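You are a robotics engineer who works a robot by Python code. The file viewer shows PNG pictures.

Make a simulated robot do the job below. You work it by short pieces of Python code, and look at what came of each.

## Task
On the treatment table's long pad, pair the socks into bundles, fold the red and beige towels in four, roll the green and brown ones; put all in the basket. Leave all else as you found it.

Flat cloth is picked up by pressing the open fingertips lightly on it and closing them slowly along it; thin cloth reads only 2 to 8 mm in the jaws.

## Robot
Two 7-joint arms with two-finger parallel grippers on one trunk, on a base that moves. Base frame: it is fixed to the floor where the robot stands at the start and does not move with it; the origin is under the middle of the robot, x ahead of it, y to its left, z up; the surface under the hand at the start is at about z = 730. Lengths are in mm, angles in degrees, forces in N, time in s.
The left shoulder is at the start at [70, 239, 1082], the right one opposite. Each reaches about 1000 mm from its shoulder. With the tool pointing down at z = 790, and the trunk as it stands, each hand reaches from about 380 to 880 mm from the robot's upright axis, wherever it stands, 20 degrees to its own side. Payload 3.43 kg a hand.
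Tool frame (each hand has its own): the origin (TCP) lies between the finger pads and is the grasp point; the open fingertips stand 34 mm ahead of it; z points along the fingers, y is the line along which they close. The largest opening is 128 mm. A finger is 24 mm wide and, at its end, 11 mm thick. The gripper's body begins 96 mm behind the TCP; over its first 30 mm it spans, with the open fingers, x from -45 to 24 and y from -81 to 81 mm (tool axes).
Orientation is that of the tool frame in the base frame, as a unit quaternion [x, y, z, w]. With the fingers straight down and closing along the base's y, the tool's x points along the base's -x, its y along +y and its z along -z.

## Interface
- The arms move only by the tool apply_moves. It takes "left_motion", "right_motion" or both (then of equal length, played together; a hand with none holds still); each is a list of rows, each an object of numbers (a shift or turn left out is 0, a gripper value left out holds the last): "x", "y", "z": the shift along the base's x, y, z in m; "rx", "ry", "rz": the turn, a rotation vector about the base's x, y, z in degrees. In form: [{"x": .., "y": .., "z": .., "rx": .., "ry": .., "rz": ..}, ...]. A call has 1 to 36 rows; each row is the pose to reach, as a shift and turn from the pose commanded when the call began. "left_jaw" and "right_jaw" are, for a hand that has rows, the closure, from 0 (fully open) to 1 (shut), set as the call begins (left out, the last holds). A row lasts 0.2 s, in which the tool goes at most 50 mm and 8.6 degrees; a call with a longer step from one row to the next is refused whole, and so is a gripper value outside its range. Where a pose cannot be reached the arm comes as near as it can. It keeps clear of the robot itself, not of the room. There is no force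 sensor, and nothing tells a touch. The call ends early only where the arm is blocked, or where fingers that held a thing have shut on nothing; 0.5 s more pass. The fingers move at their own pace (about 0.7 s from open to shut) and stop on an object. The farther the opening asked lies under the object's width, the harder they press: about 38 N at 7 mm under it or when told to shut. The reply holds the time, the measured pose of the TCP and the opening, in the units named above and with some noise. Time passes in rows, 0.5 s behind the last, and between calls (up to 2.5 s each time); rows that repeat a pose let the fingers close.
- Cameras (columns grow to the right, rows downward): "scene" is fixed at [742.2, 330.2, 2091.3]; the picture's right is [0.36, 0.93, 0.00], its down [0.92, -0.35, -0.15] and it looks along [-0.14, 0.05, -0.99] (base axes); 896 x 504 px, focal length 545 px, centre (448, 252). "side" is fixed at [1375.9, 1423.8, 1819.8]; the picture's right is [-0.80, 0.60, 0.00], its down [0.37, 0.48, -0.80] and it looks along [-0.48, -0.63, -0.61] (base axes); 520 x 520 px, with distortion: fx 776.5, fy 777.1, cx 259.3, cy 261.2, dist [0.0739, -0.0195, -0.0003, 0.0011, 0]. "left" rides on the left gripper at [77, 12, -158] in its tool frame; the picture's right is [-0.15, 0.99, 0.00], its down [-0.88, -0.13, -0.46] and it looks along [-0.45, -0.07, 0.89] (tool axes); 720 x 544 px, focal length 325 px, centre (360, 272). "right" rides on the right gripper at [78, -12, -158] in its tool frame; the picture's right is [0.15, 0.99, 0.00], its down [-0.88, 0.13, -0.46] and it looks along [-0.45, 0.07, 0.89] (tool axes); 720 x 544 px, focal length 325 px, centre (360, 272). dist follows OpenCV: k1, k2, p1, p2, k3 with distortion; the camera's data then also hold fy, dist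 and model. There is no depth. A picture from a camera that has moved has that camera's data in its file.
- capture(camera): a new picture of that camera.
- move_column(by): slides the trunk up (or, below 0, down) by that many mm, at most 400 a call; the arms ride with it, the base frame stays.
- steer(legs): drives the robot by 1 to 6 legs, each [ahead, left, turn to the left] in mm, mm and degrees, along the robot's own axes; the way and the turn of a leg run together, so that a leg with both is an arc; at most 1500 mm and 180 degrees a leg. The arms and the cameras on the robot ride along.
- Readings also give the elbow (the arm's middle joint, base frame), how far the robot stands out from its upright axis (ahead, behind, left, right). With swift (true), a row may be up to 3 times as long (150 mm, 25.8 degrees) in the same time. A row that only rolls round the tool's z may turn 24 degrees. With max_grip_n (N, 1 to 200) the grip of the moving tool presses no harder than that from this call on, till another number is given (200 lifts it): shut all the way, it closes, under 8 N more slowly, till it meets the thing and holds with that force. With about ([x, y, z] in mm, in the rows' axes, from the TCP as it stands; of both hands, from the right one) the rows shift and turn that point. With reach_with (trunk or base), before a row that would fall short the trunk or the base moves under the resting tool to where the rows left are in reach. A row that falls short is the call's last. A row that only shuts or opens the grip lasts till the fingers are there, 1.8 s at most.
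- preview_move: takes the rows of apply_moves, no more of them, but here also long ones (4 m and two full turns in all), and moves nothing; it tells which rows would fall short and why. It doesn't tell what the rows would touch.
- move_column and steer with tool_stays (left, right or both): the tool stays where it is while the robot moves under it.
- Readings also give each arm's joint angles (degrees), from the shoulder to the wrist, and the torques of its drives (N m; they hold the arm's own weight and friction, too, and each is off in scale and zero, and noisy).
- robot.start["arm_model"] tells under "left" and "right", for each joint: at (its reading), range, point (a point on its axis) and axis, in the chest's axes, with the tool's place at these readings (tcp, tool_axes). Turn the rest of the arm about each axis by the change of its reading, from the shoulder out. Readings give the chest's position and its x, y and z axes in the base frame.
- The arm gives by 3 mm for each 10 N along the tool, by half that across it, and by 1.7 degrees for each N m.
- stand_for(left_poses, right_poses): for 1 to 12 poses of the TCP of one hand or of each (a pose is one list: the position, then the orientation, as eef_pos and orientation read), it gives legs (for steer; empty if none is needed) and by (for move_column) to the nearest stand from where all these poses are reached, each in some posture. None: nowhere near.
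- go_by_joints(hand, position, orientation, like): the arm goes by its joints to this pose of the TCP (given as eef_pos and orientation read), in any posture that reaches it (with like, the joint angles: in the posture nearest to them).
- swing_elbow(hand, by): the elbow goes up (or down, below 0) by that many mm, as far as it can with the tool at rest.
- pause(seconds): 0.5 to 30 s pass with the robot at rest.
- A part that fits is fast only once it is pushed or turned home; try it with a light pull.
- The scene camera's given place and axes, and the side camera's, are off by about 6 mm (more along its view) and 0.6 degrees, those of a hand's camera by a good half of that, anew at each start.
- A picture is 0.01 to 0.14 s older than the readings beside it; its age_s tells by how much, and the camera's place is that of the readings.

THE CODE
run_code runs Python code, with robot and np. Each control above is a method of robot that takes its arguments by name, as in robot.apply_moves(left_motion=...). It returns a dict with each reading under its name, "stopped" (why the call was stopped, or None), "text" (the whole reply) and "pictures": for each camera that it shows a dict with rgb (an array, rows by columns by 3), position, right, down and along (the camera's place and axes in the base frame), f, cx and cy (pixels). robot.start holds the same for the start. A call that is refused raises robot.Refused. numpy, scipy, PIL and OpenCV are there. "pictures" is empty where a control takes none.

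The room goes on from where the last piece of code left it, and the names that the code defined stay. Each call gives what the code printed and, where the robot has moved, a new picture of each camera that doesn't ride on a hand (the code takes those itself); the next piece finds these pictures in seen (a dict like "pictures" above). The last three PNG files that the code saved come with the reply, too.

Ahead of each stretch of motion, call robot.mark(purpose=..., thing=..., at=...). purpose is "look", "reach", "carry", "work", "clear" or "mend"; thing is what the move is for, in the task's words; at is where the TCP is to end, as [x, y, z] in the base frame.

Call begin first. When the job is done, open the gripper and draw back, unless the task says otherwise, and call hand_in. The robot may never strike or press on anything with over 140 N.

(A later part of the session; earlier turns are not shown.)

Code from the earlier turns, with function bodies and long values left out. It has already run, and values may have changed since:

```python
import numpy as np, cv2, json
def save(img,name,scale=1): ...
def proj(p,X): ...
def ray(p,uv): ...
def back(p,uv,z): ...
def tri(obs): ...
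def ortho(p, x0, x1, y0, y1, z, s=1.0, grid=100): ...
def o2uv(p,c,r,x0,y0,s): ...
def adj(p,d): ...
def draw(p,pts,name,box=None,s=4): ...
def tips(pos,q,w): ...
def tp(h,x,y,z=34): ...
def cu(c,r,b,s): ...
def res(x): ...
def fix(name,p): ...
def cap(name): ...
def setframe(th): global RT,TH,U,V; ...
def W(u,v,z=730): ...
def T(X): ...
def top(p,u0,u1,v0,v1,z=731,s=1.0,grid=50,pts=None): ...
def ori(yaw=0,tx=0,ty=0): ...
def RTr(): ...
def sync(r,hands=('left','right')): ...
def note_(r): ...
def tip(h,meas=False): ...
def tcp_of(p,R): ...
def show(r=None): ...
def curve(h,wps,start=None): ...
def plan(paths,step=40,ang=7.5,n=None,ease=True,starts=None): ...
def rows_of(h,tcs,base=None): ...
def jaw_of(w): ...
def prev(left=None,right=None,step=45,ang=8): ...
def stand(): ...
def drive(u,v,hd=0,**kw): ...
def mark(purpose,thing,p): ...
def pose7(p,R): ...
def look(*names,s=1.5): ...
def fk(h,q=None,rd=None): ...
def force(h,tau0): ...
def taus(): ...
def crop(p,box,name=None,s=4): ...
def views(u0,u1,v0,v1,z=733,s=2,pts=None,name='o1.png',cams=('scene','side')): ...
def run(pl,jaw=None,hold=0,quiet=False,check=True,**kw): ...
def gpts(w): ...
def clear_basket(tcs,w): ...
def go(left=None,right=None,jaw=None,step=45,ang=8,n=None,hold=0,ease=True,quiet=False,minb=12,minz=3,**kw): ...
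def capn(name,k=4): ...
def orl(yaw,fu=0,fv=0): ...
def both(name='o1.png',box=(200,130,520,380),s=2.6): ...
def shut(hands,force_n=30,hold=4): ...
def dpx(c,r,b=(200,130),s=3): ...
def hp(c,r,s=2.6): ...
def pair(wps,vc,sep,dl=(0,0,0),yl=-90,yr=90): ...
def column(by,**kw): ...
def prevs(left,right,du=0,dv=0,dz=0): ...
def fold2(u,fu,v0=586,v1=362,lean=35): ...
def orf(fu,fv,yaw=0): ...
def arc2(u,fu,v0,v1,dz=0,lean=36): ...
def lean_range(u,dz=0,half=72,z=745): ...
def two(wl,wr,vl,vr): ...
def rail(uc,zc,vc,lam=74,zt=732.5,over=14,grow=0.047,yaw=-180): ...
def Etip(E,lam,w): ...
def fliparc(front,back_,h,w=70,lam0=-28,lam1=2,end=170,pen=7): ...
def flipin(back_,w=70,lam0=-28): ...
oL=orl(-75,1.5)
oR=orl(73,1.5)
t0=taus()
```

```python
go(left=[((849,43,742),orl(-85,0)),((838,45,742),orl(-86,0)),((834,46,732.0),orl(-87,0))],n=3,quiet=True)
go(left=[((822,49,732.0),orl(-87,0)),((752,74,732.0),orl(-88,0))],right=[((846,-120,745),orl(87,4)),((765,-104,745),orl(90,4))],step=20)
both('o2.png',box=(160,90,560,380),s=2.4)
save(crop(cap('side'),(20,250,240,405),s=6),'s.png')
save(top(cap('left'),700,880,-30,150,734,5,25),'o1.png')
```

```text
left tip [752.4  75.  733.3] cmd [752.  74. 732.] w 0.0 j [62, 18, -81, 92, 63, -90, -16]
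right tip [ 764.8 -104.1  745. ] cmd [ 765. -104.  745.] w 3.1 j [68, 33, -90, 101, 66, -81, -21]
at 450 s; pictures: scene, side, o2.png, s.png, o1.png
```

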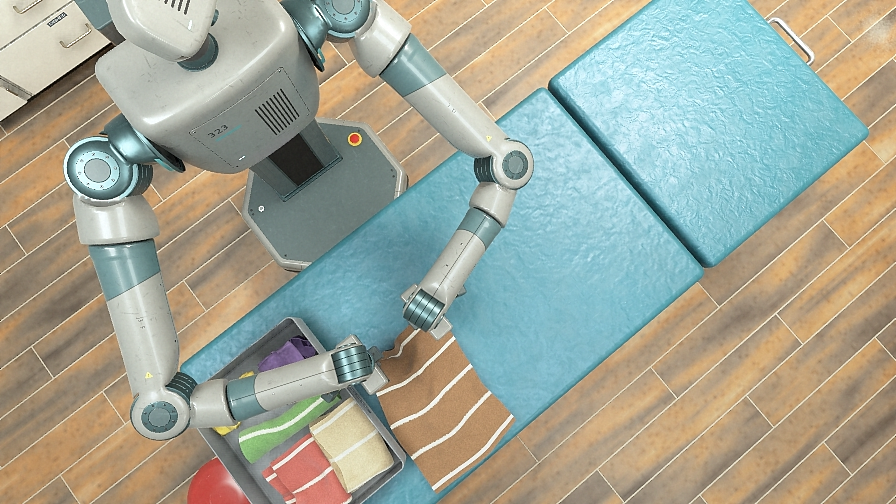

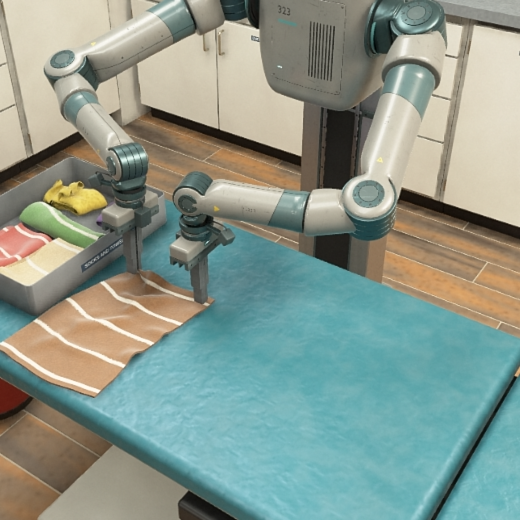

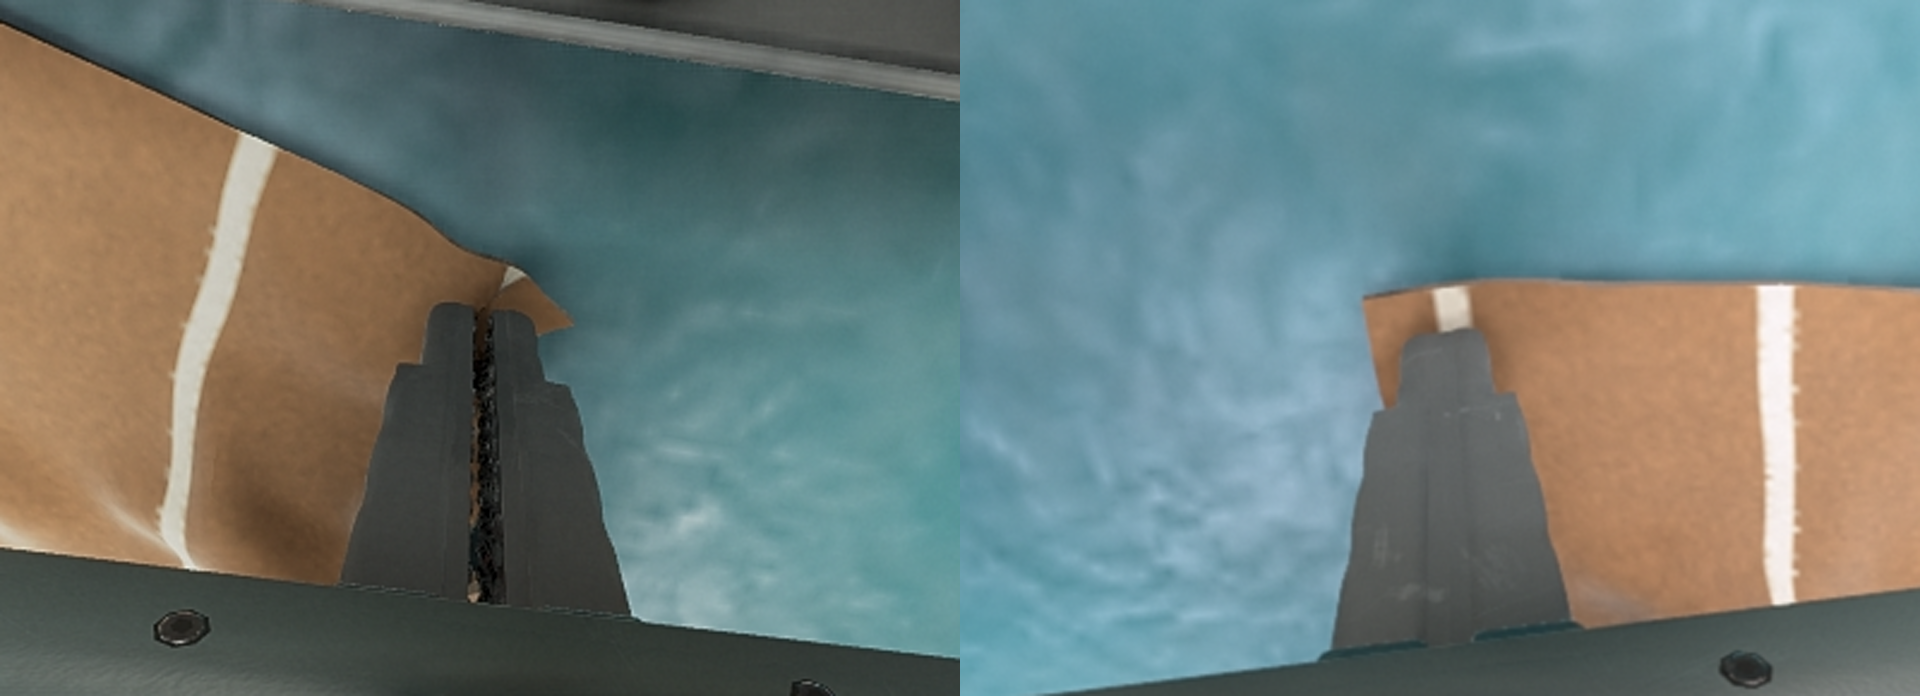

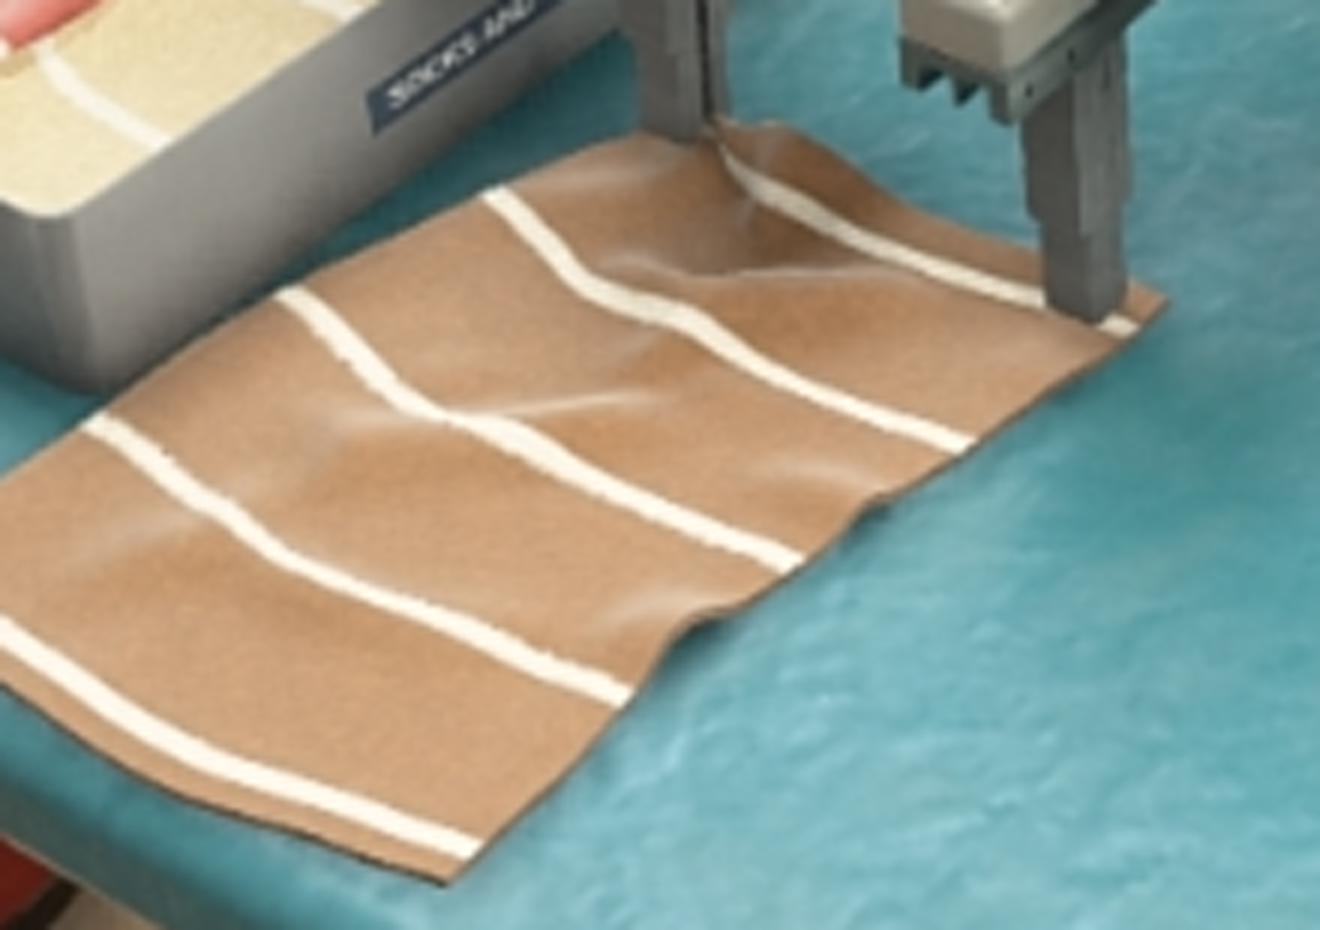

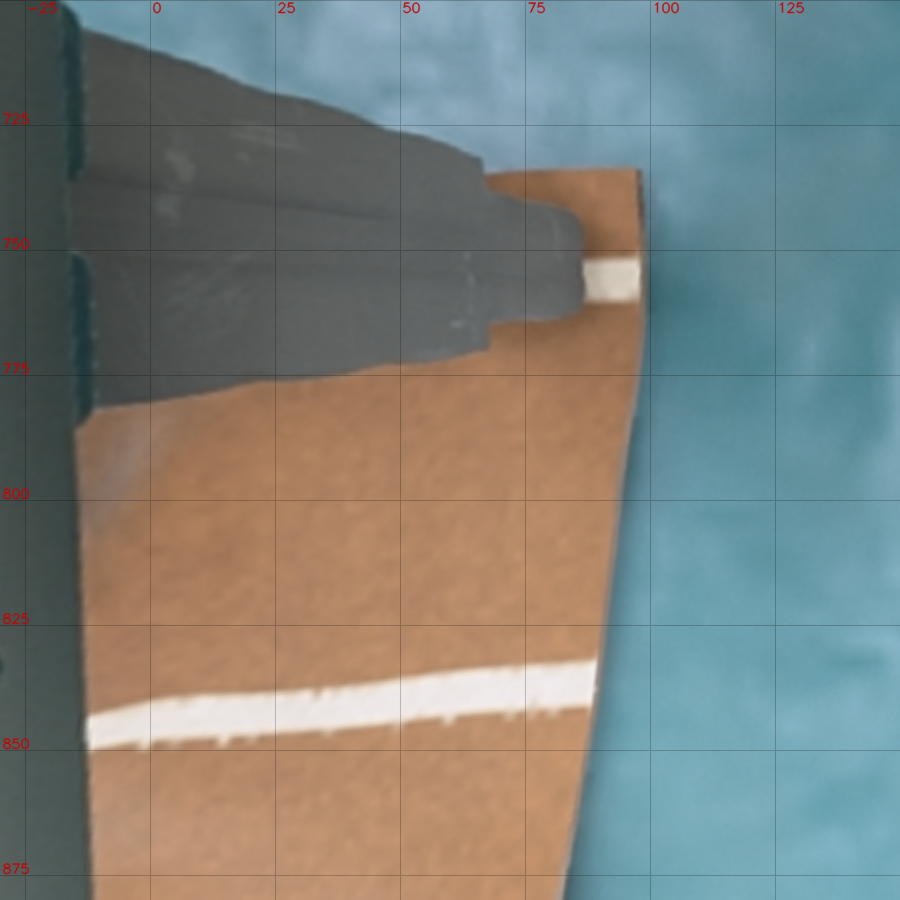

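```python
views(680,1130,-230,150,z=733,s=2.3,name='o1.png')
for uu in (600,585,570):
    prev(left=[((690,108,731.5),orl(-90,0)),((uu,130,731.5),orl(-90,0))],right=[((694,-88,740),orl(90,3)),((uu+2,-74,737),orl(90,0))],step=25)
```

```text
8 rows; every row is in reach
9 rows; every row is in reach
9 rows; every row is in reach
at 450 s; pictures: scene, side, o1.png
```

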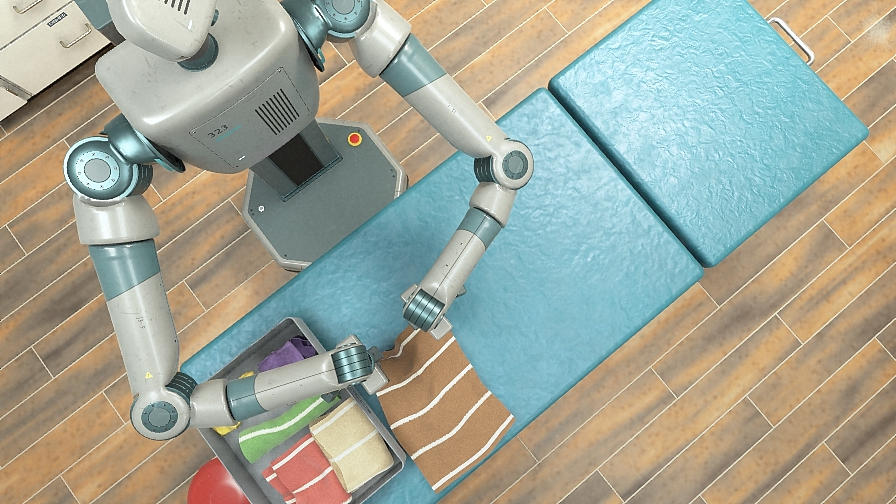

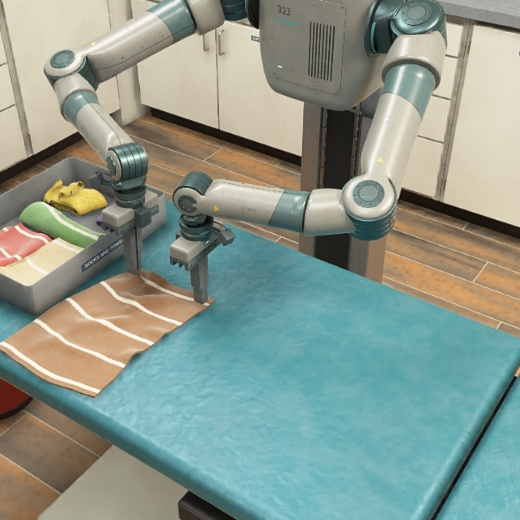

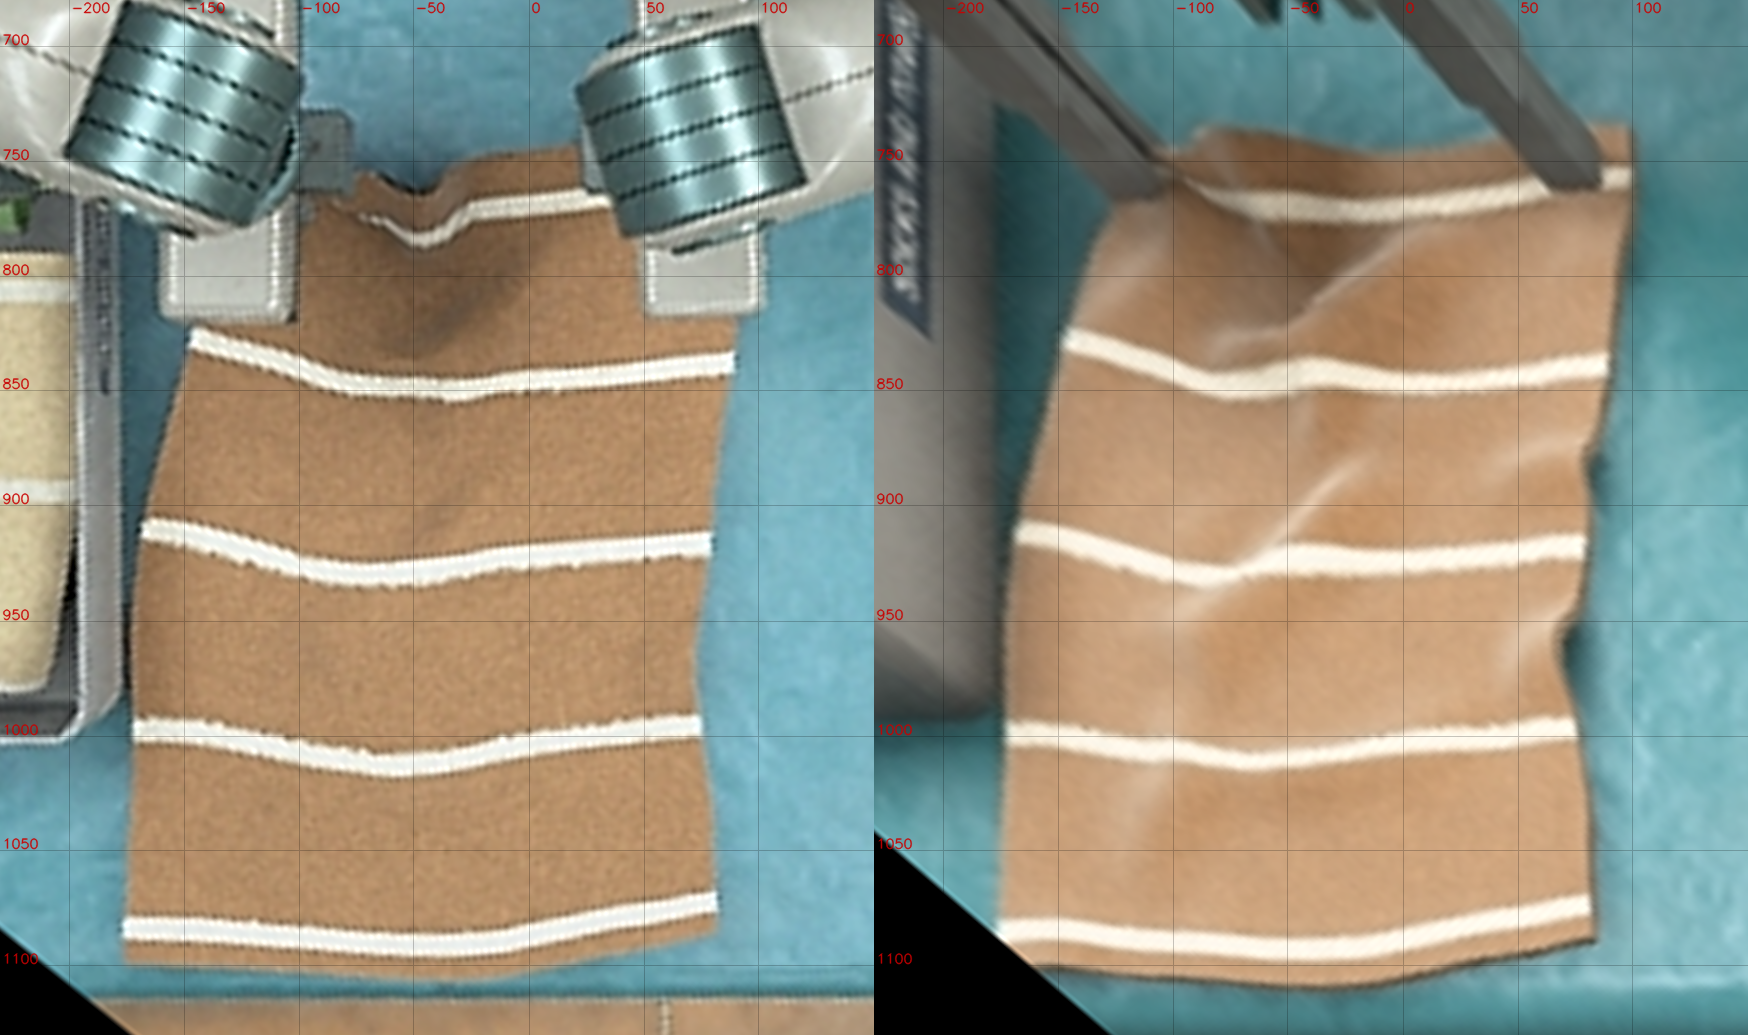

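```python
mark('reach','brown towel corner',(758,73,731))
go(left=[((755,74,743),orl(-89,1))],n=1,quiet=True)
t0=taus()
go(left=[((758,73,741),orl(-89,1)),((758,73,730.6),orl(-89,1))],n=3,jaw={'left':41})
print(force('left',t0['left'])[0])
a=crop(cap('left'),(200,130,520,380),s=2.6)
mark('work','brown towel corner',(758,73,731))
shut(['left'])
save(np.hstack([a,crop(cap('left'),(200,130,520,380),s=2.6)]),'o2.png')
```

```text
left tip [758.8  73.4 733.3] cmd [758.   73.  730.6] w 40.6 j [62, 18, -81, 91, 62, -90, -17]
right tip [ 764.8 -104.1  745.2] cmd [ 765. -104.  745.] w 3.1 j [68, 33, -90, 101, 66, -81, -20]
[ 0.3 -0.3  3.9]
left tip [759.2  73.  733.4] cmd [758.   73.  730.6] w 4.3 j [62, 18, -81, 92, 62, -90, -17]
right tip [ 764.8 -104.   745.1] cmd [ 765. -104.  745.] w 3.1 j [68, 33, -90, 101, 66, -81, -21]
at 454 s; pictures: scene, side, o2.png
```

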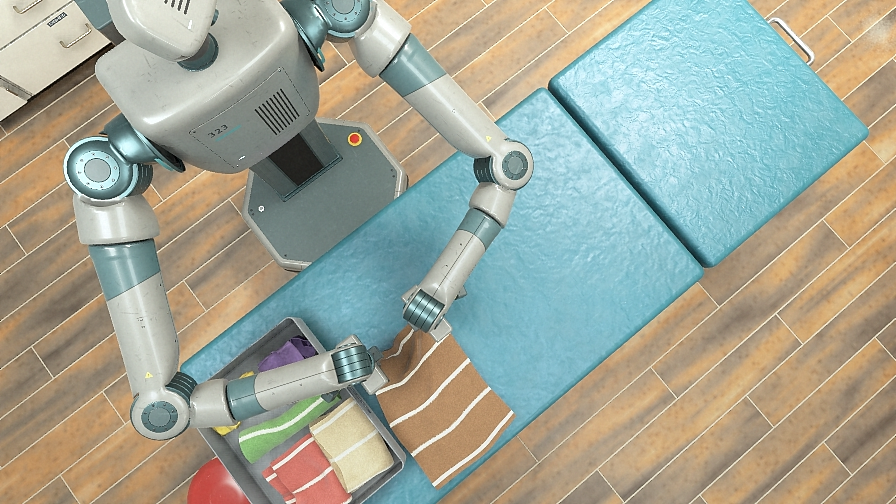

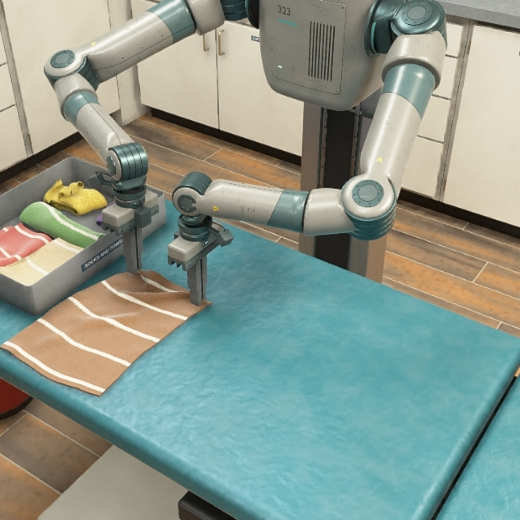

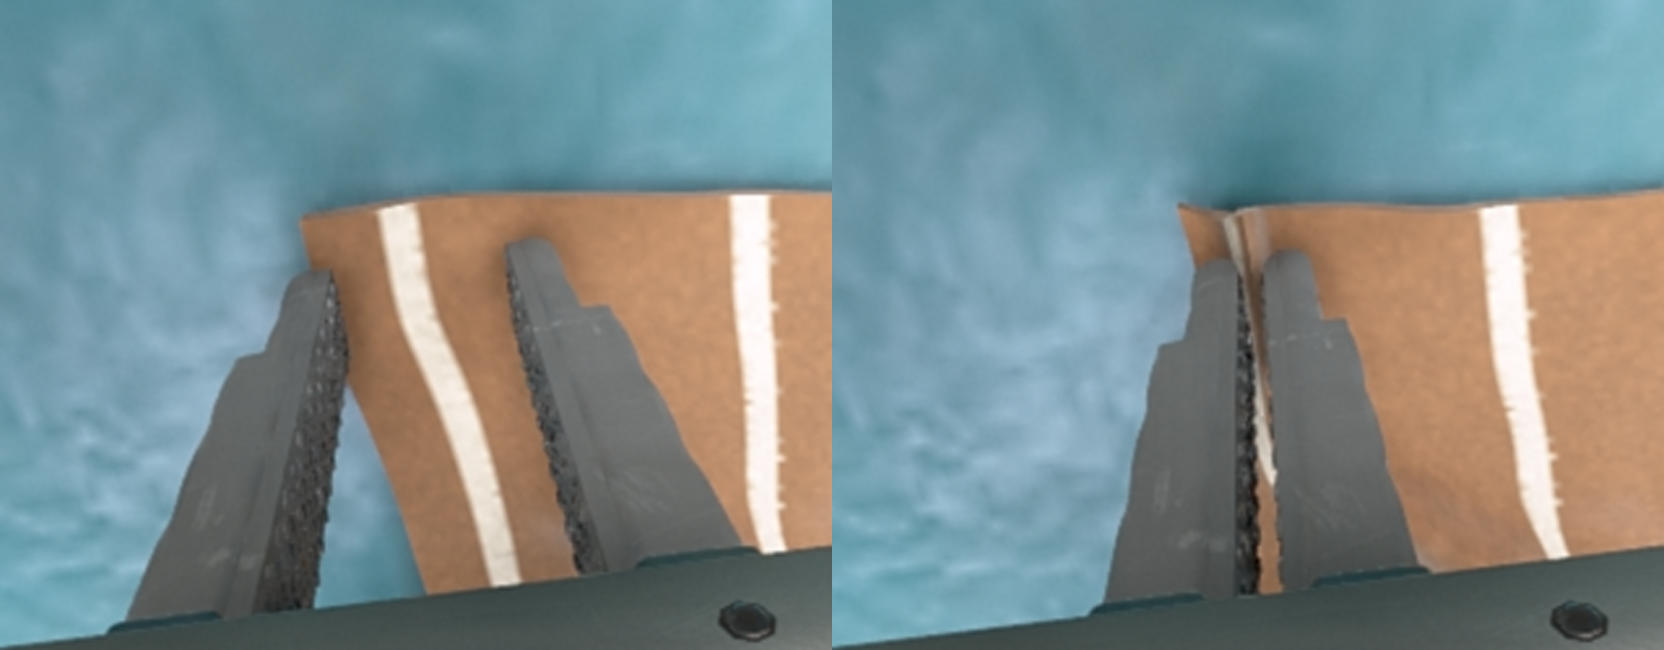

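```python
vc=50; sep=200
P=pair([(748,800,6,-2),(705,930,14,26),(655,1060,14,46),(622,1106,9,50),(610,1110,6,50)],vc,sep,dl=(0,0,-10))
P['left'][0]=((744,92,790),orl(-90,6)); P['right'][0]=((748,-98,800),orl(90,6))
mark('work','brown towel',(610,vc,1110))
go(**P,step=38)
save(crop(cap('side'),(60,60,320,330),s=4),'s.png')
S=cap('side'); C=cap('scene')
save(crop(C,(260,220,460,400),s=5),'t.png')
```

```text
left tip [ 610.8  150.6 1100.4] cmd [ 610.  150. 1100.] w 4.3 j [105, 32, -77, 130, 107, -98, 10]
right tip [ 610.1  -51.4 1109.2] cmd [ 610.  -50. 1110.] w 3.1 j [105, 30, -76, 128, 108, -99, 10]
at 460 s; pictures: scene, side, s.png, t.png
```

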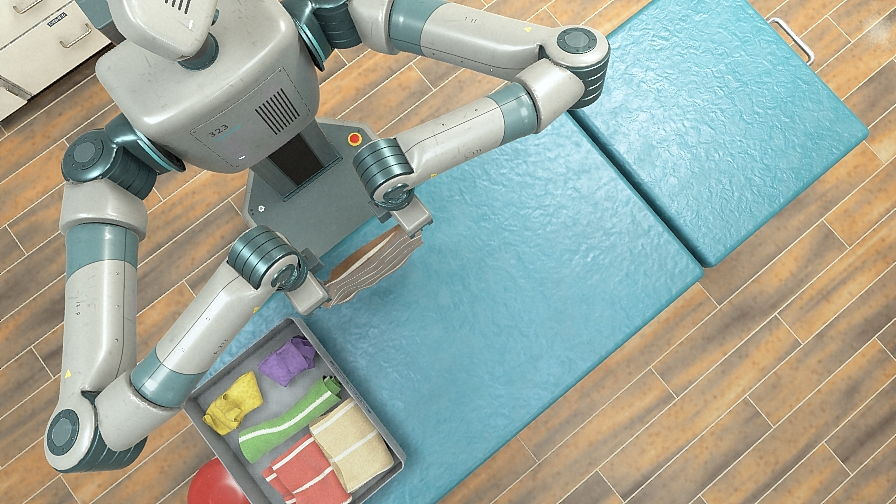

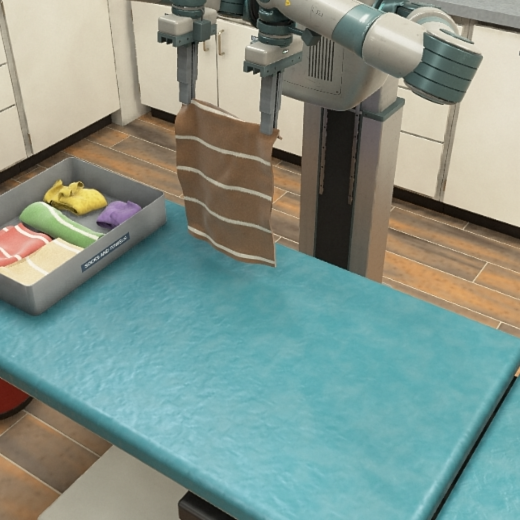

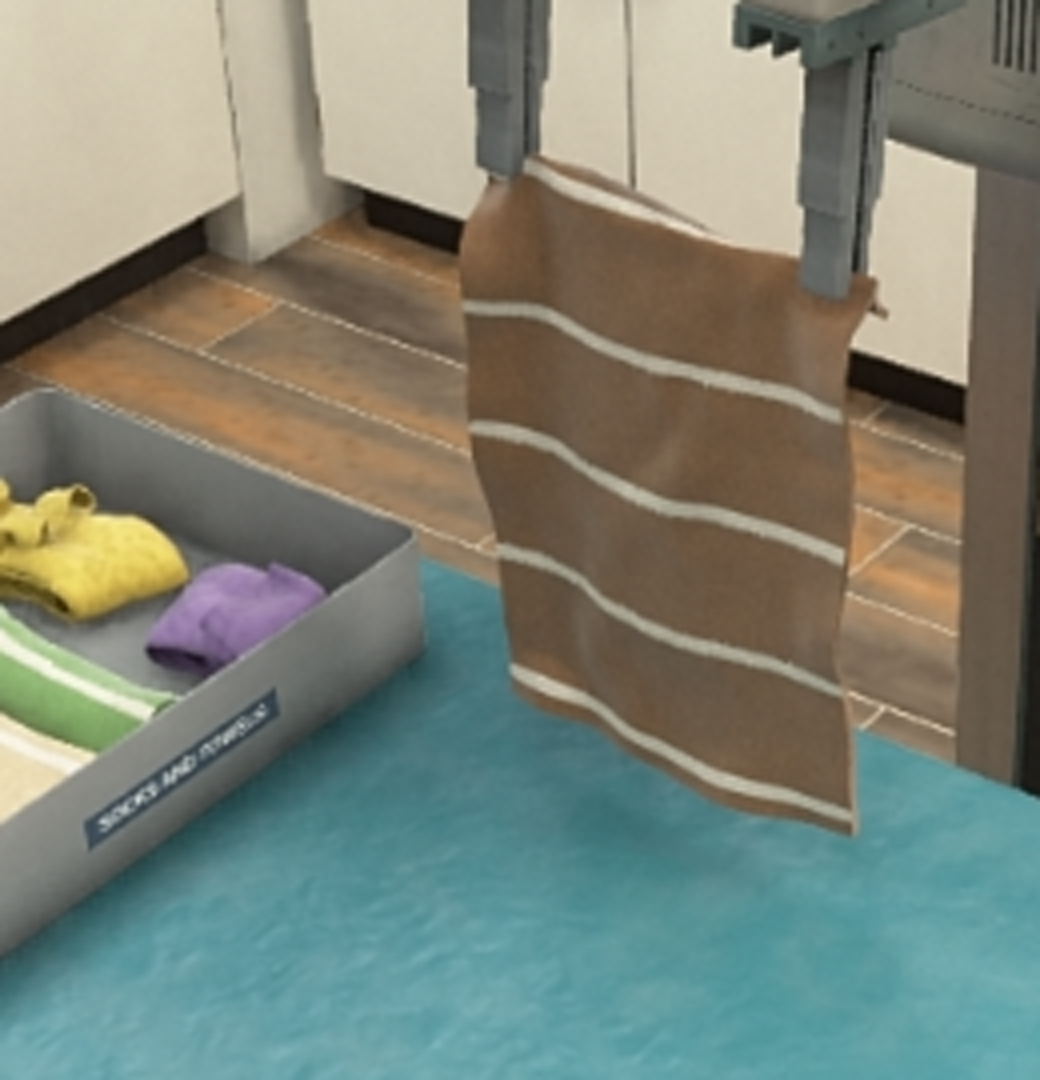

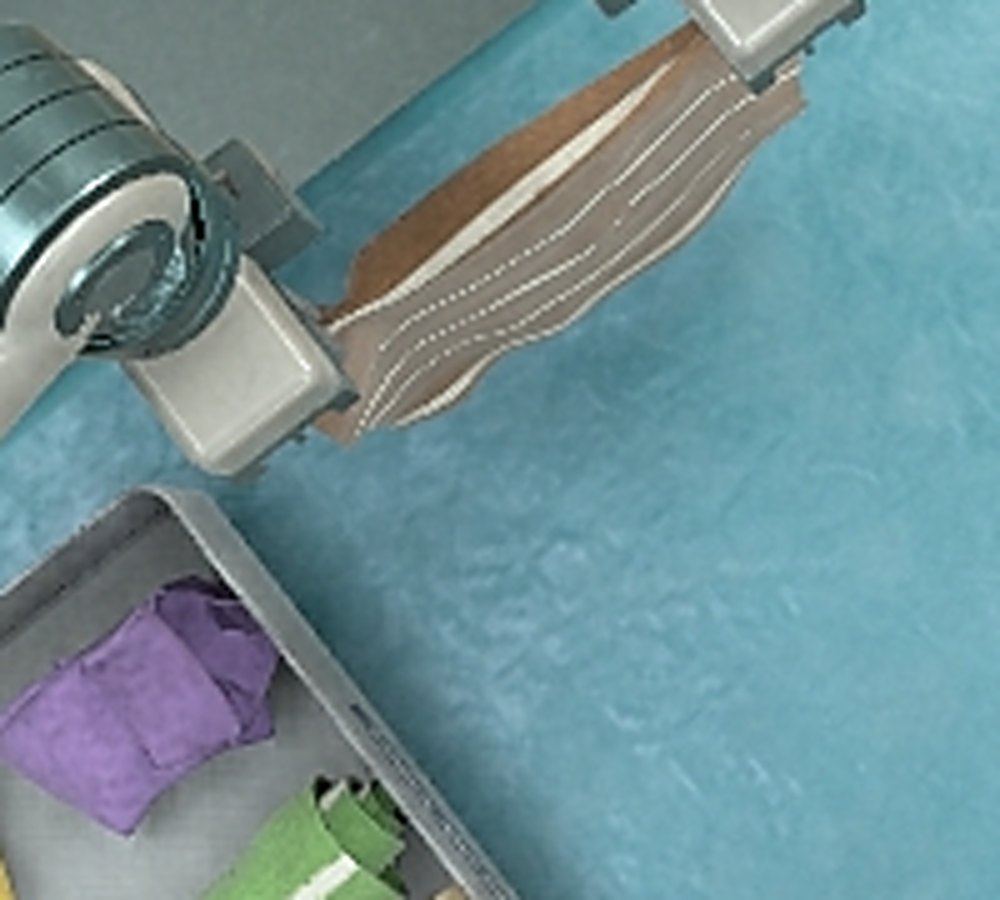

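```python
X,e=tri([(S,np.array((273.75,268.25))-0.4),(C,np.array((421.2,240.0))-0.4)]); print(T(X),e)
P=pair([(610,1094,5),(635,1074,7),(670,1046,10),(745,974,16),(820,911,20),(884,888,22)],vc,sep,dl=(-4,0,-8))
prev(**P,step=35)
mark('work','brown towel',(884,vc,888))
go(**P,step=35)
views(540,1000,-150,250,s=2,name='o1.png')
```

```text
[602.4 169.7 767.3] [array([ 2.2, -0.4]), array([-0.4,  1.9])]
12 rows; every row is in reach
left tip [880.3 150.6 880. ] cmd [880. 150. 880.] w 4.3 j [84, 28, -93, 99, 63, -78, -16]
right tip [883.6 -50.7 887.1] cmd [884. -50. 888.] w 3.1 j [84, 26, -93, 98, 63, -79, -16]
at 465 s; pictures: scene, side, o1.png
```

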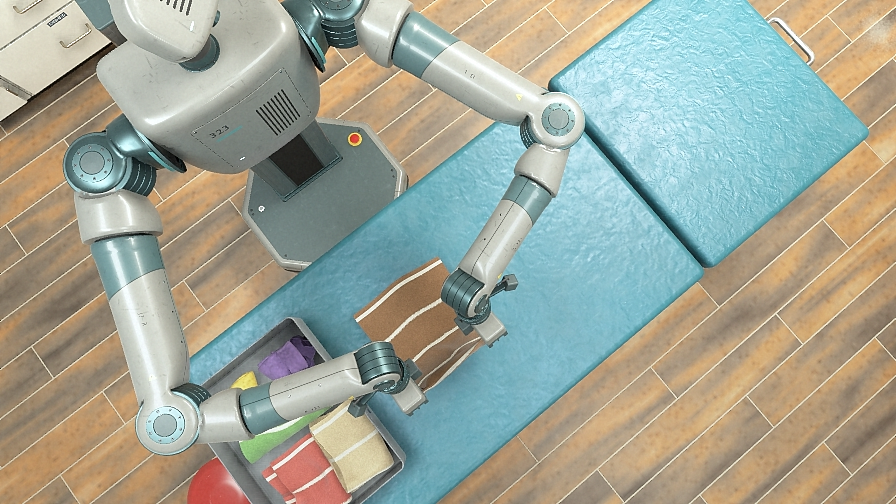

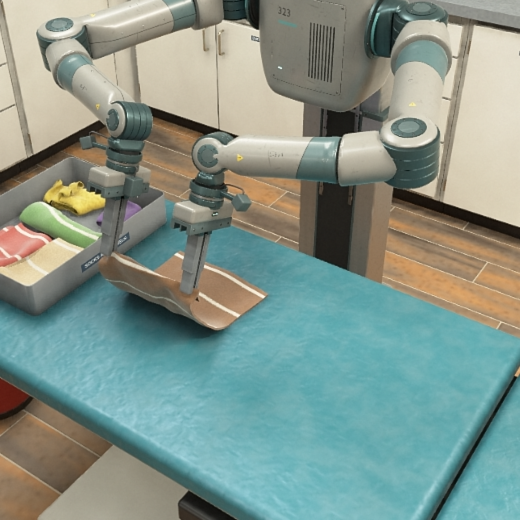

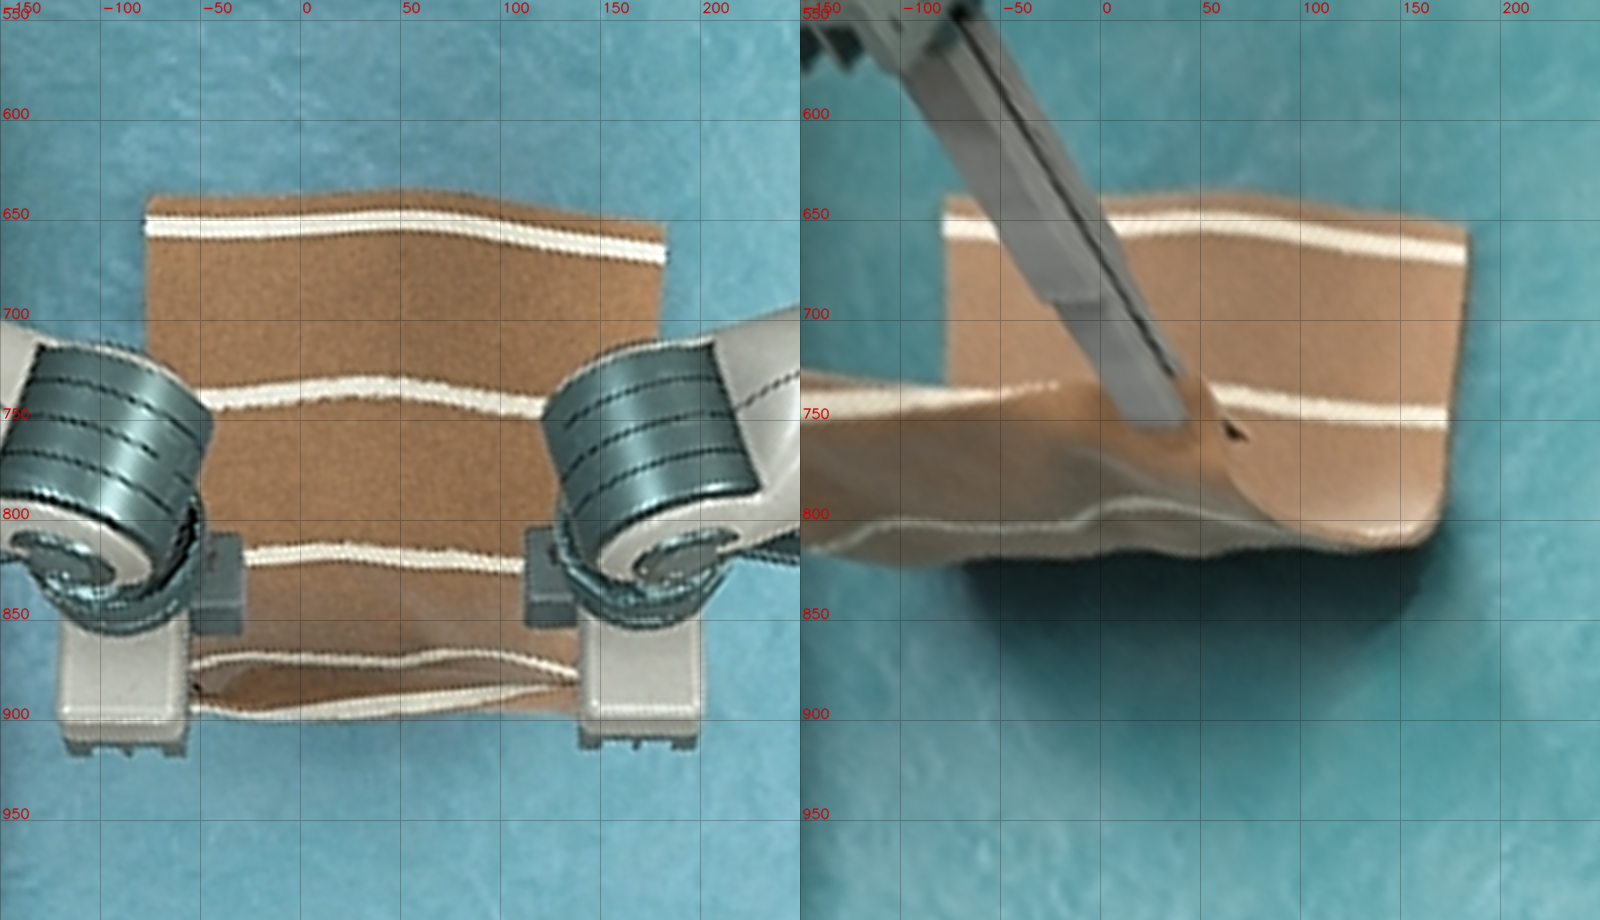

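```python
wl=[(928,830,22),(956,788,27),(957,765,38),(937,749,50)]
wr=[(928,836,22),(954,794,27),(952,768,38),(925,749,50)]
mark('work','brown towel',(931,48,749))
go(**two(wl,wr,147,-52),step=30,ang=7)
views(840,1040,-130,230,z=738,s=2.6,name='o1.png')
both('o2.png',box=(180,110,540,380),s=2.6)
p=cap('side'); c=proj(p,W(945,50,745)).astype(int); save(crop(p,(c[0]-90,c[1]-70,c[0]+90,c[1]+60),s=7),'s.png')
```

```text
left tip [937.2 147.5 748.8] cmd [937. 147. 749.] w 4.3 j [66, 26, -100, 93, 12, -66, 5]
right tip [924.5 -52.5 748.4] cmd [925. -52. 749.] w 2.7 j [66, 26, -100, 95, 12, -67, 5]
at 468 s; pictures: scene, side, o1.png, o2.png, s.png
```

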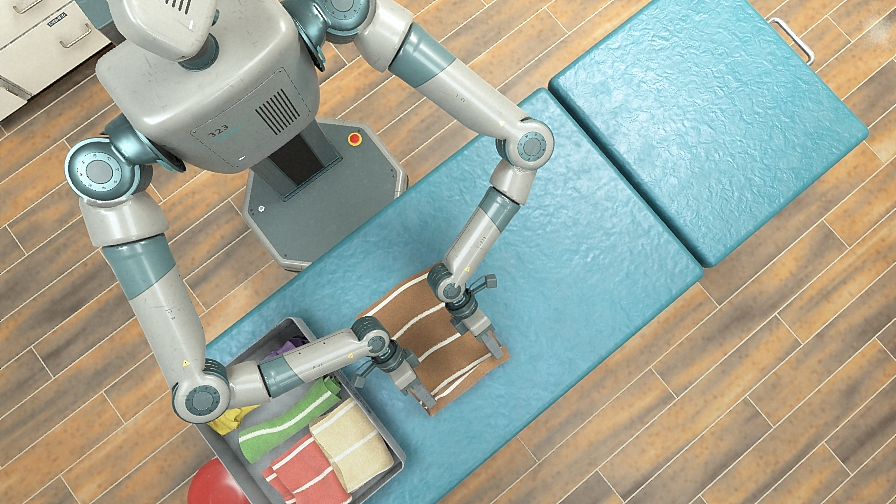

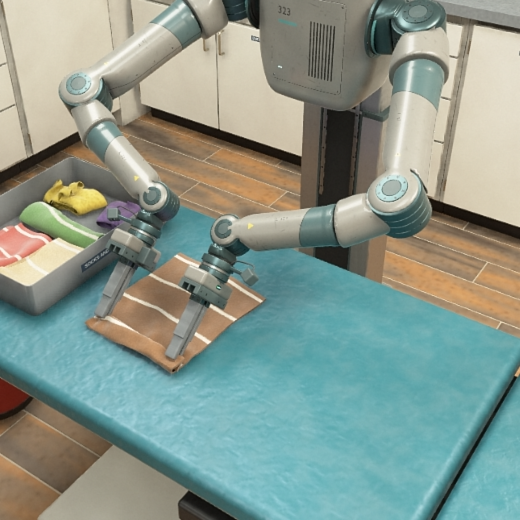

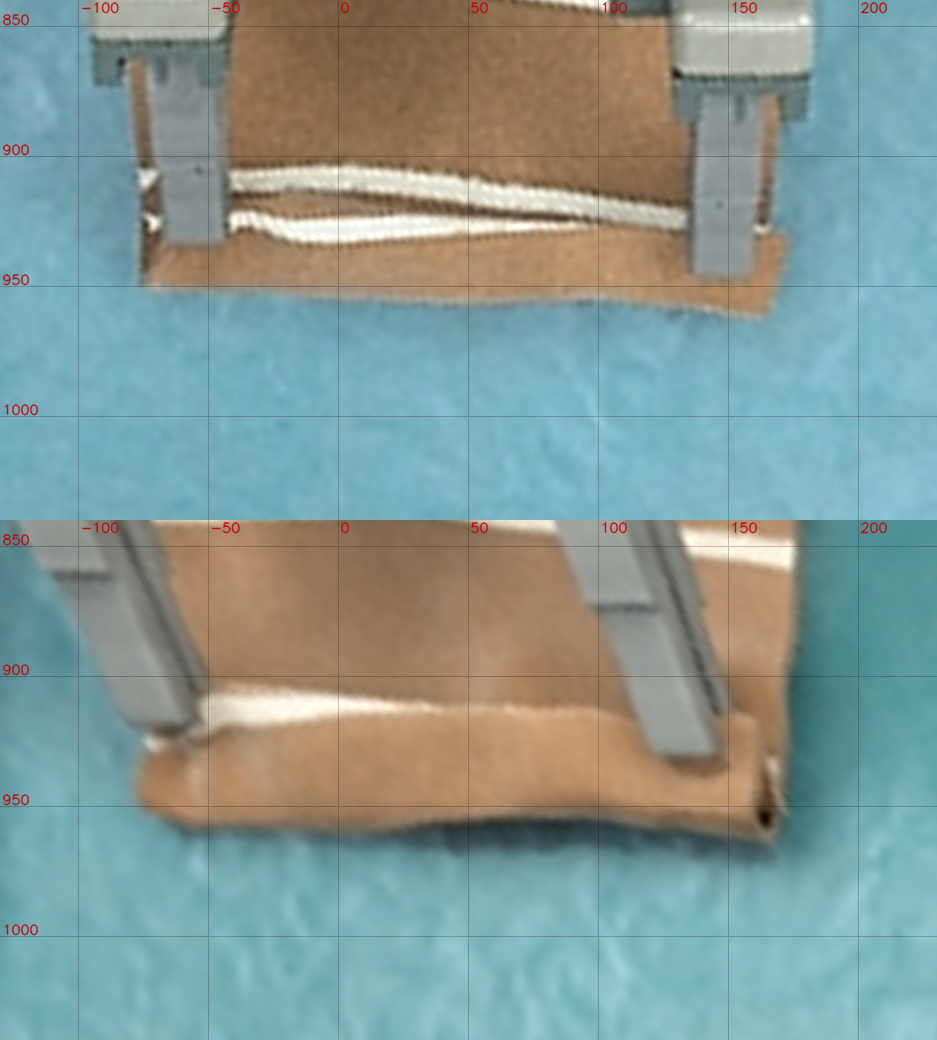

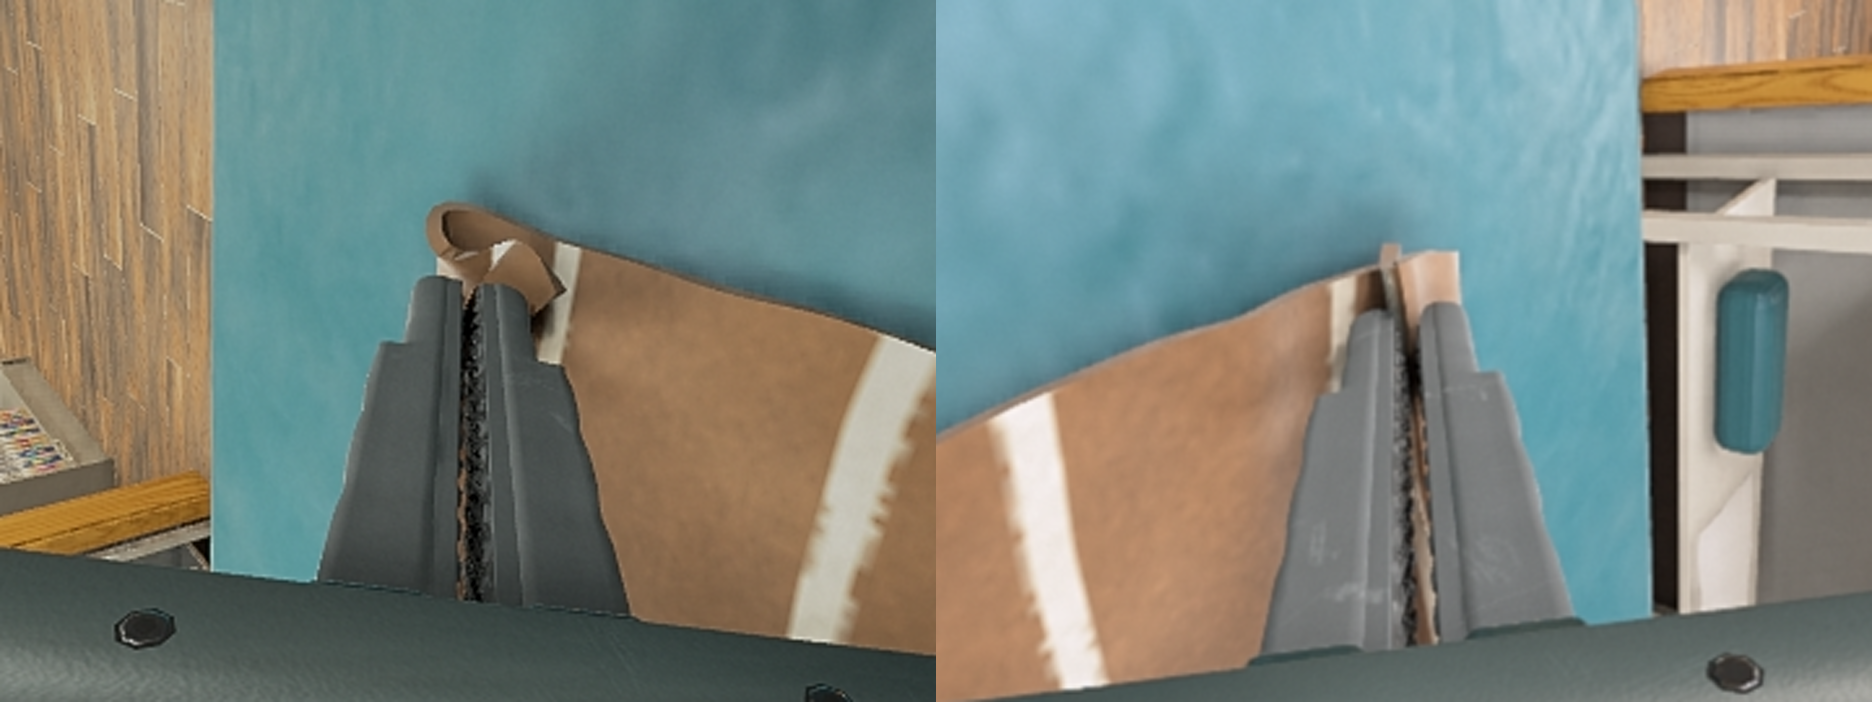

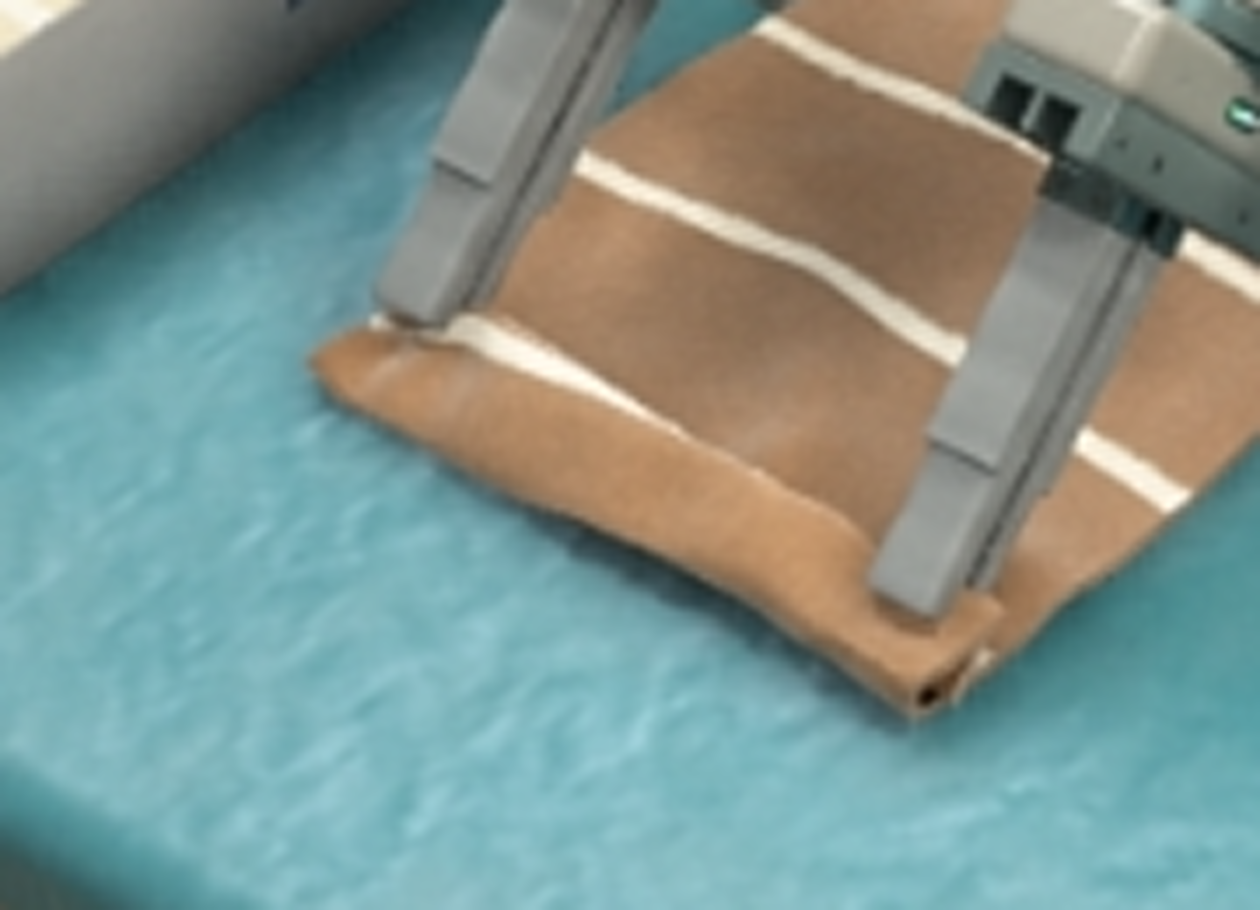

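```python
go(**two([(927,749,50)],[(903,748,50)],147,-51),n=2,quiet=True)
mark('clear','brown towel',(883,48,754))
go(**two([(927,751,50)],[(903,751,50)],147,-51),n=1,hold=1,jaw={'left':18,'right':18},quiet=True)
go(**two([(911,751,50),(894,756,46)],[(888,751,50),(872,756,46)],146,-50),step=16)
views(820,1020,-130,230,z=738,s=2.6,name='o1.png')
both('o2.png',box=(180,110,540,380),s=2.6)
p=cap('side'); c=proj(p,W(935,50,745)).astype(int); save(crop(p,(c[0]-90,c[1]-70,c[0]+90,c[1]+60),s=7),'s.png')
```

```text
left tip [894.  146.7 756.4] cmd [894. 146. 756.] w 18.3 j [67, 28, -100, 101, 16, -72, 5]
right tip [870.8 -51.  754.8] cmd [872. -50. 756.] w 17.9 j [66, 28, -101, 104, 15, -74, 6]
at 471 s; pictures: scene, side, o1.png, o2.png, s.png
```

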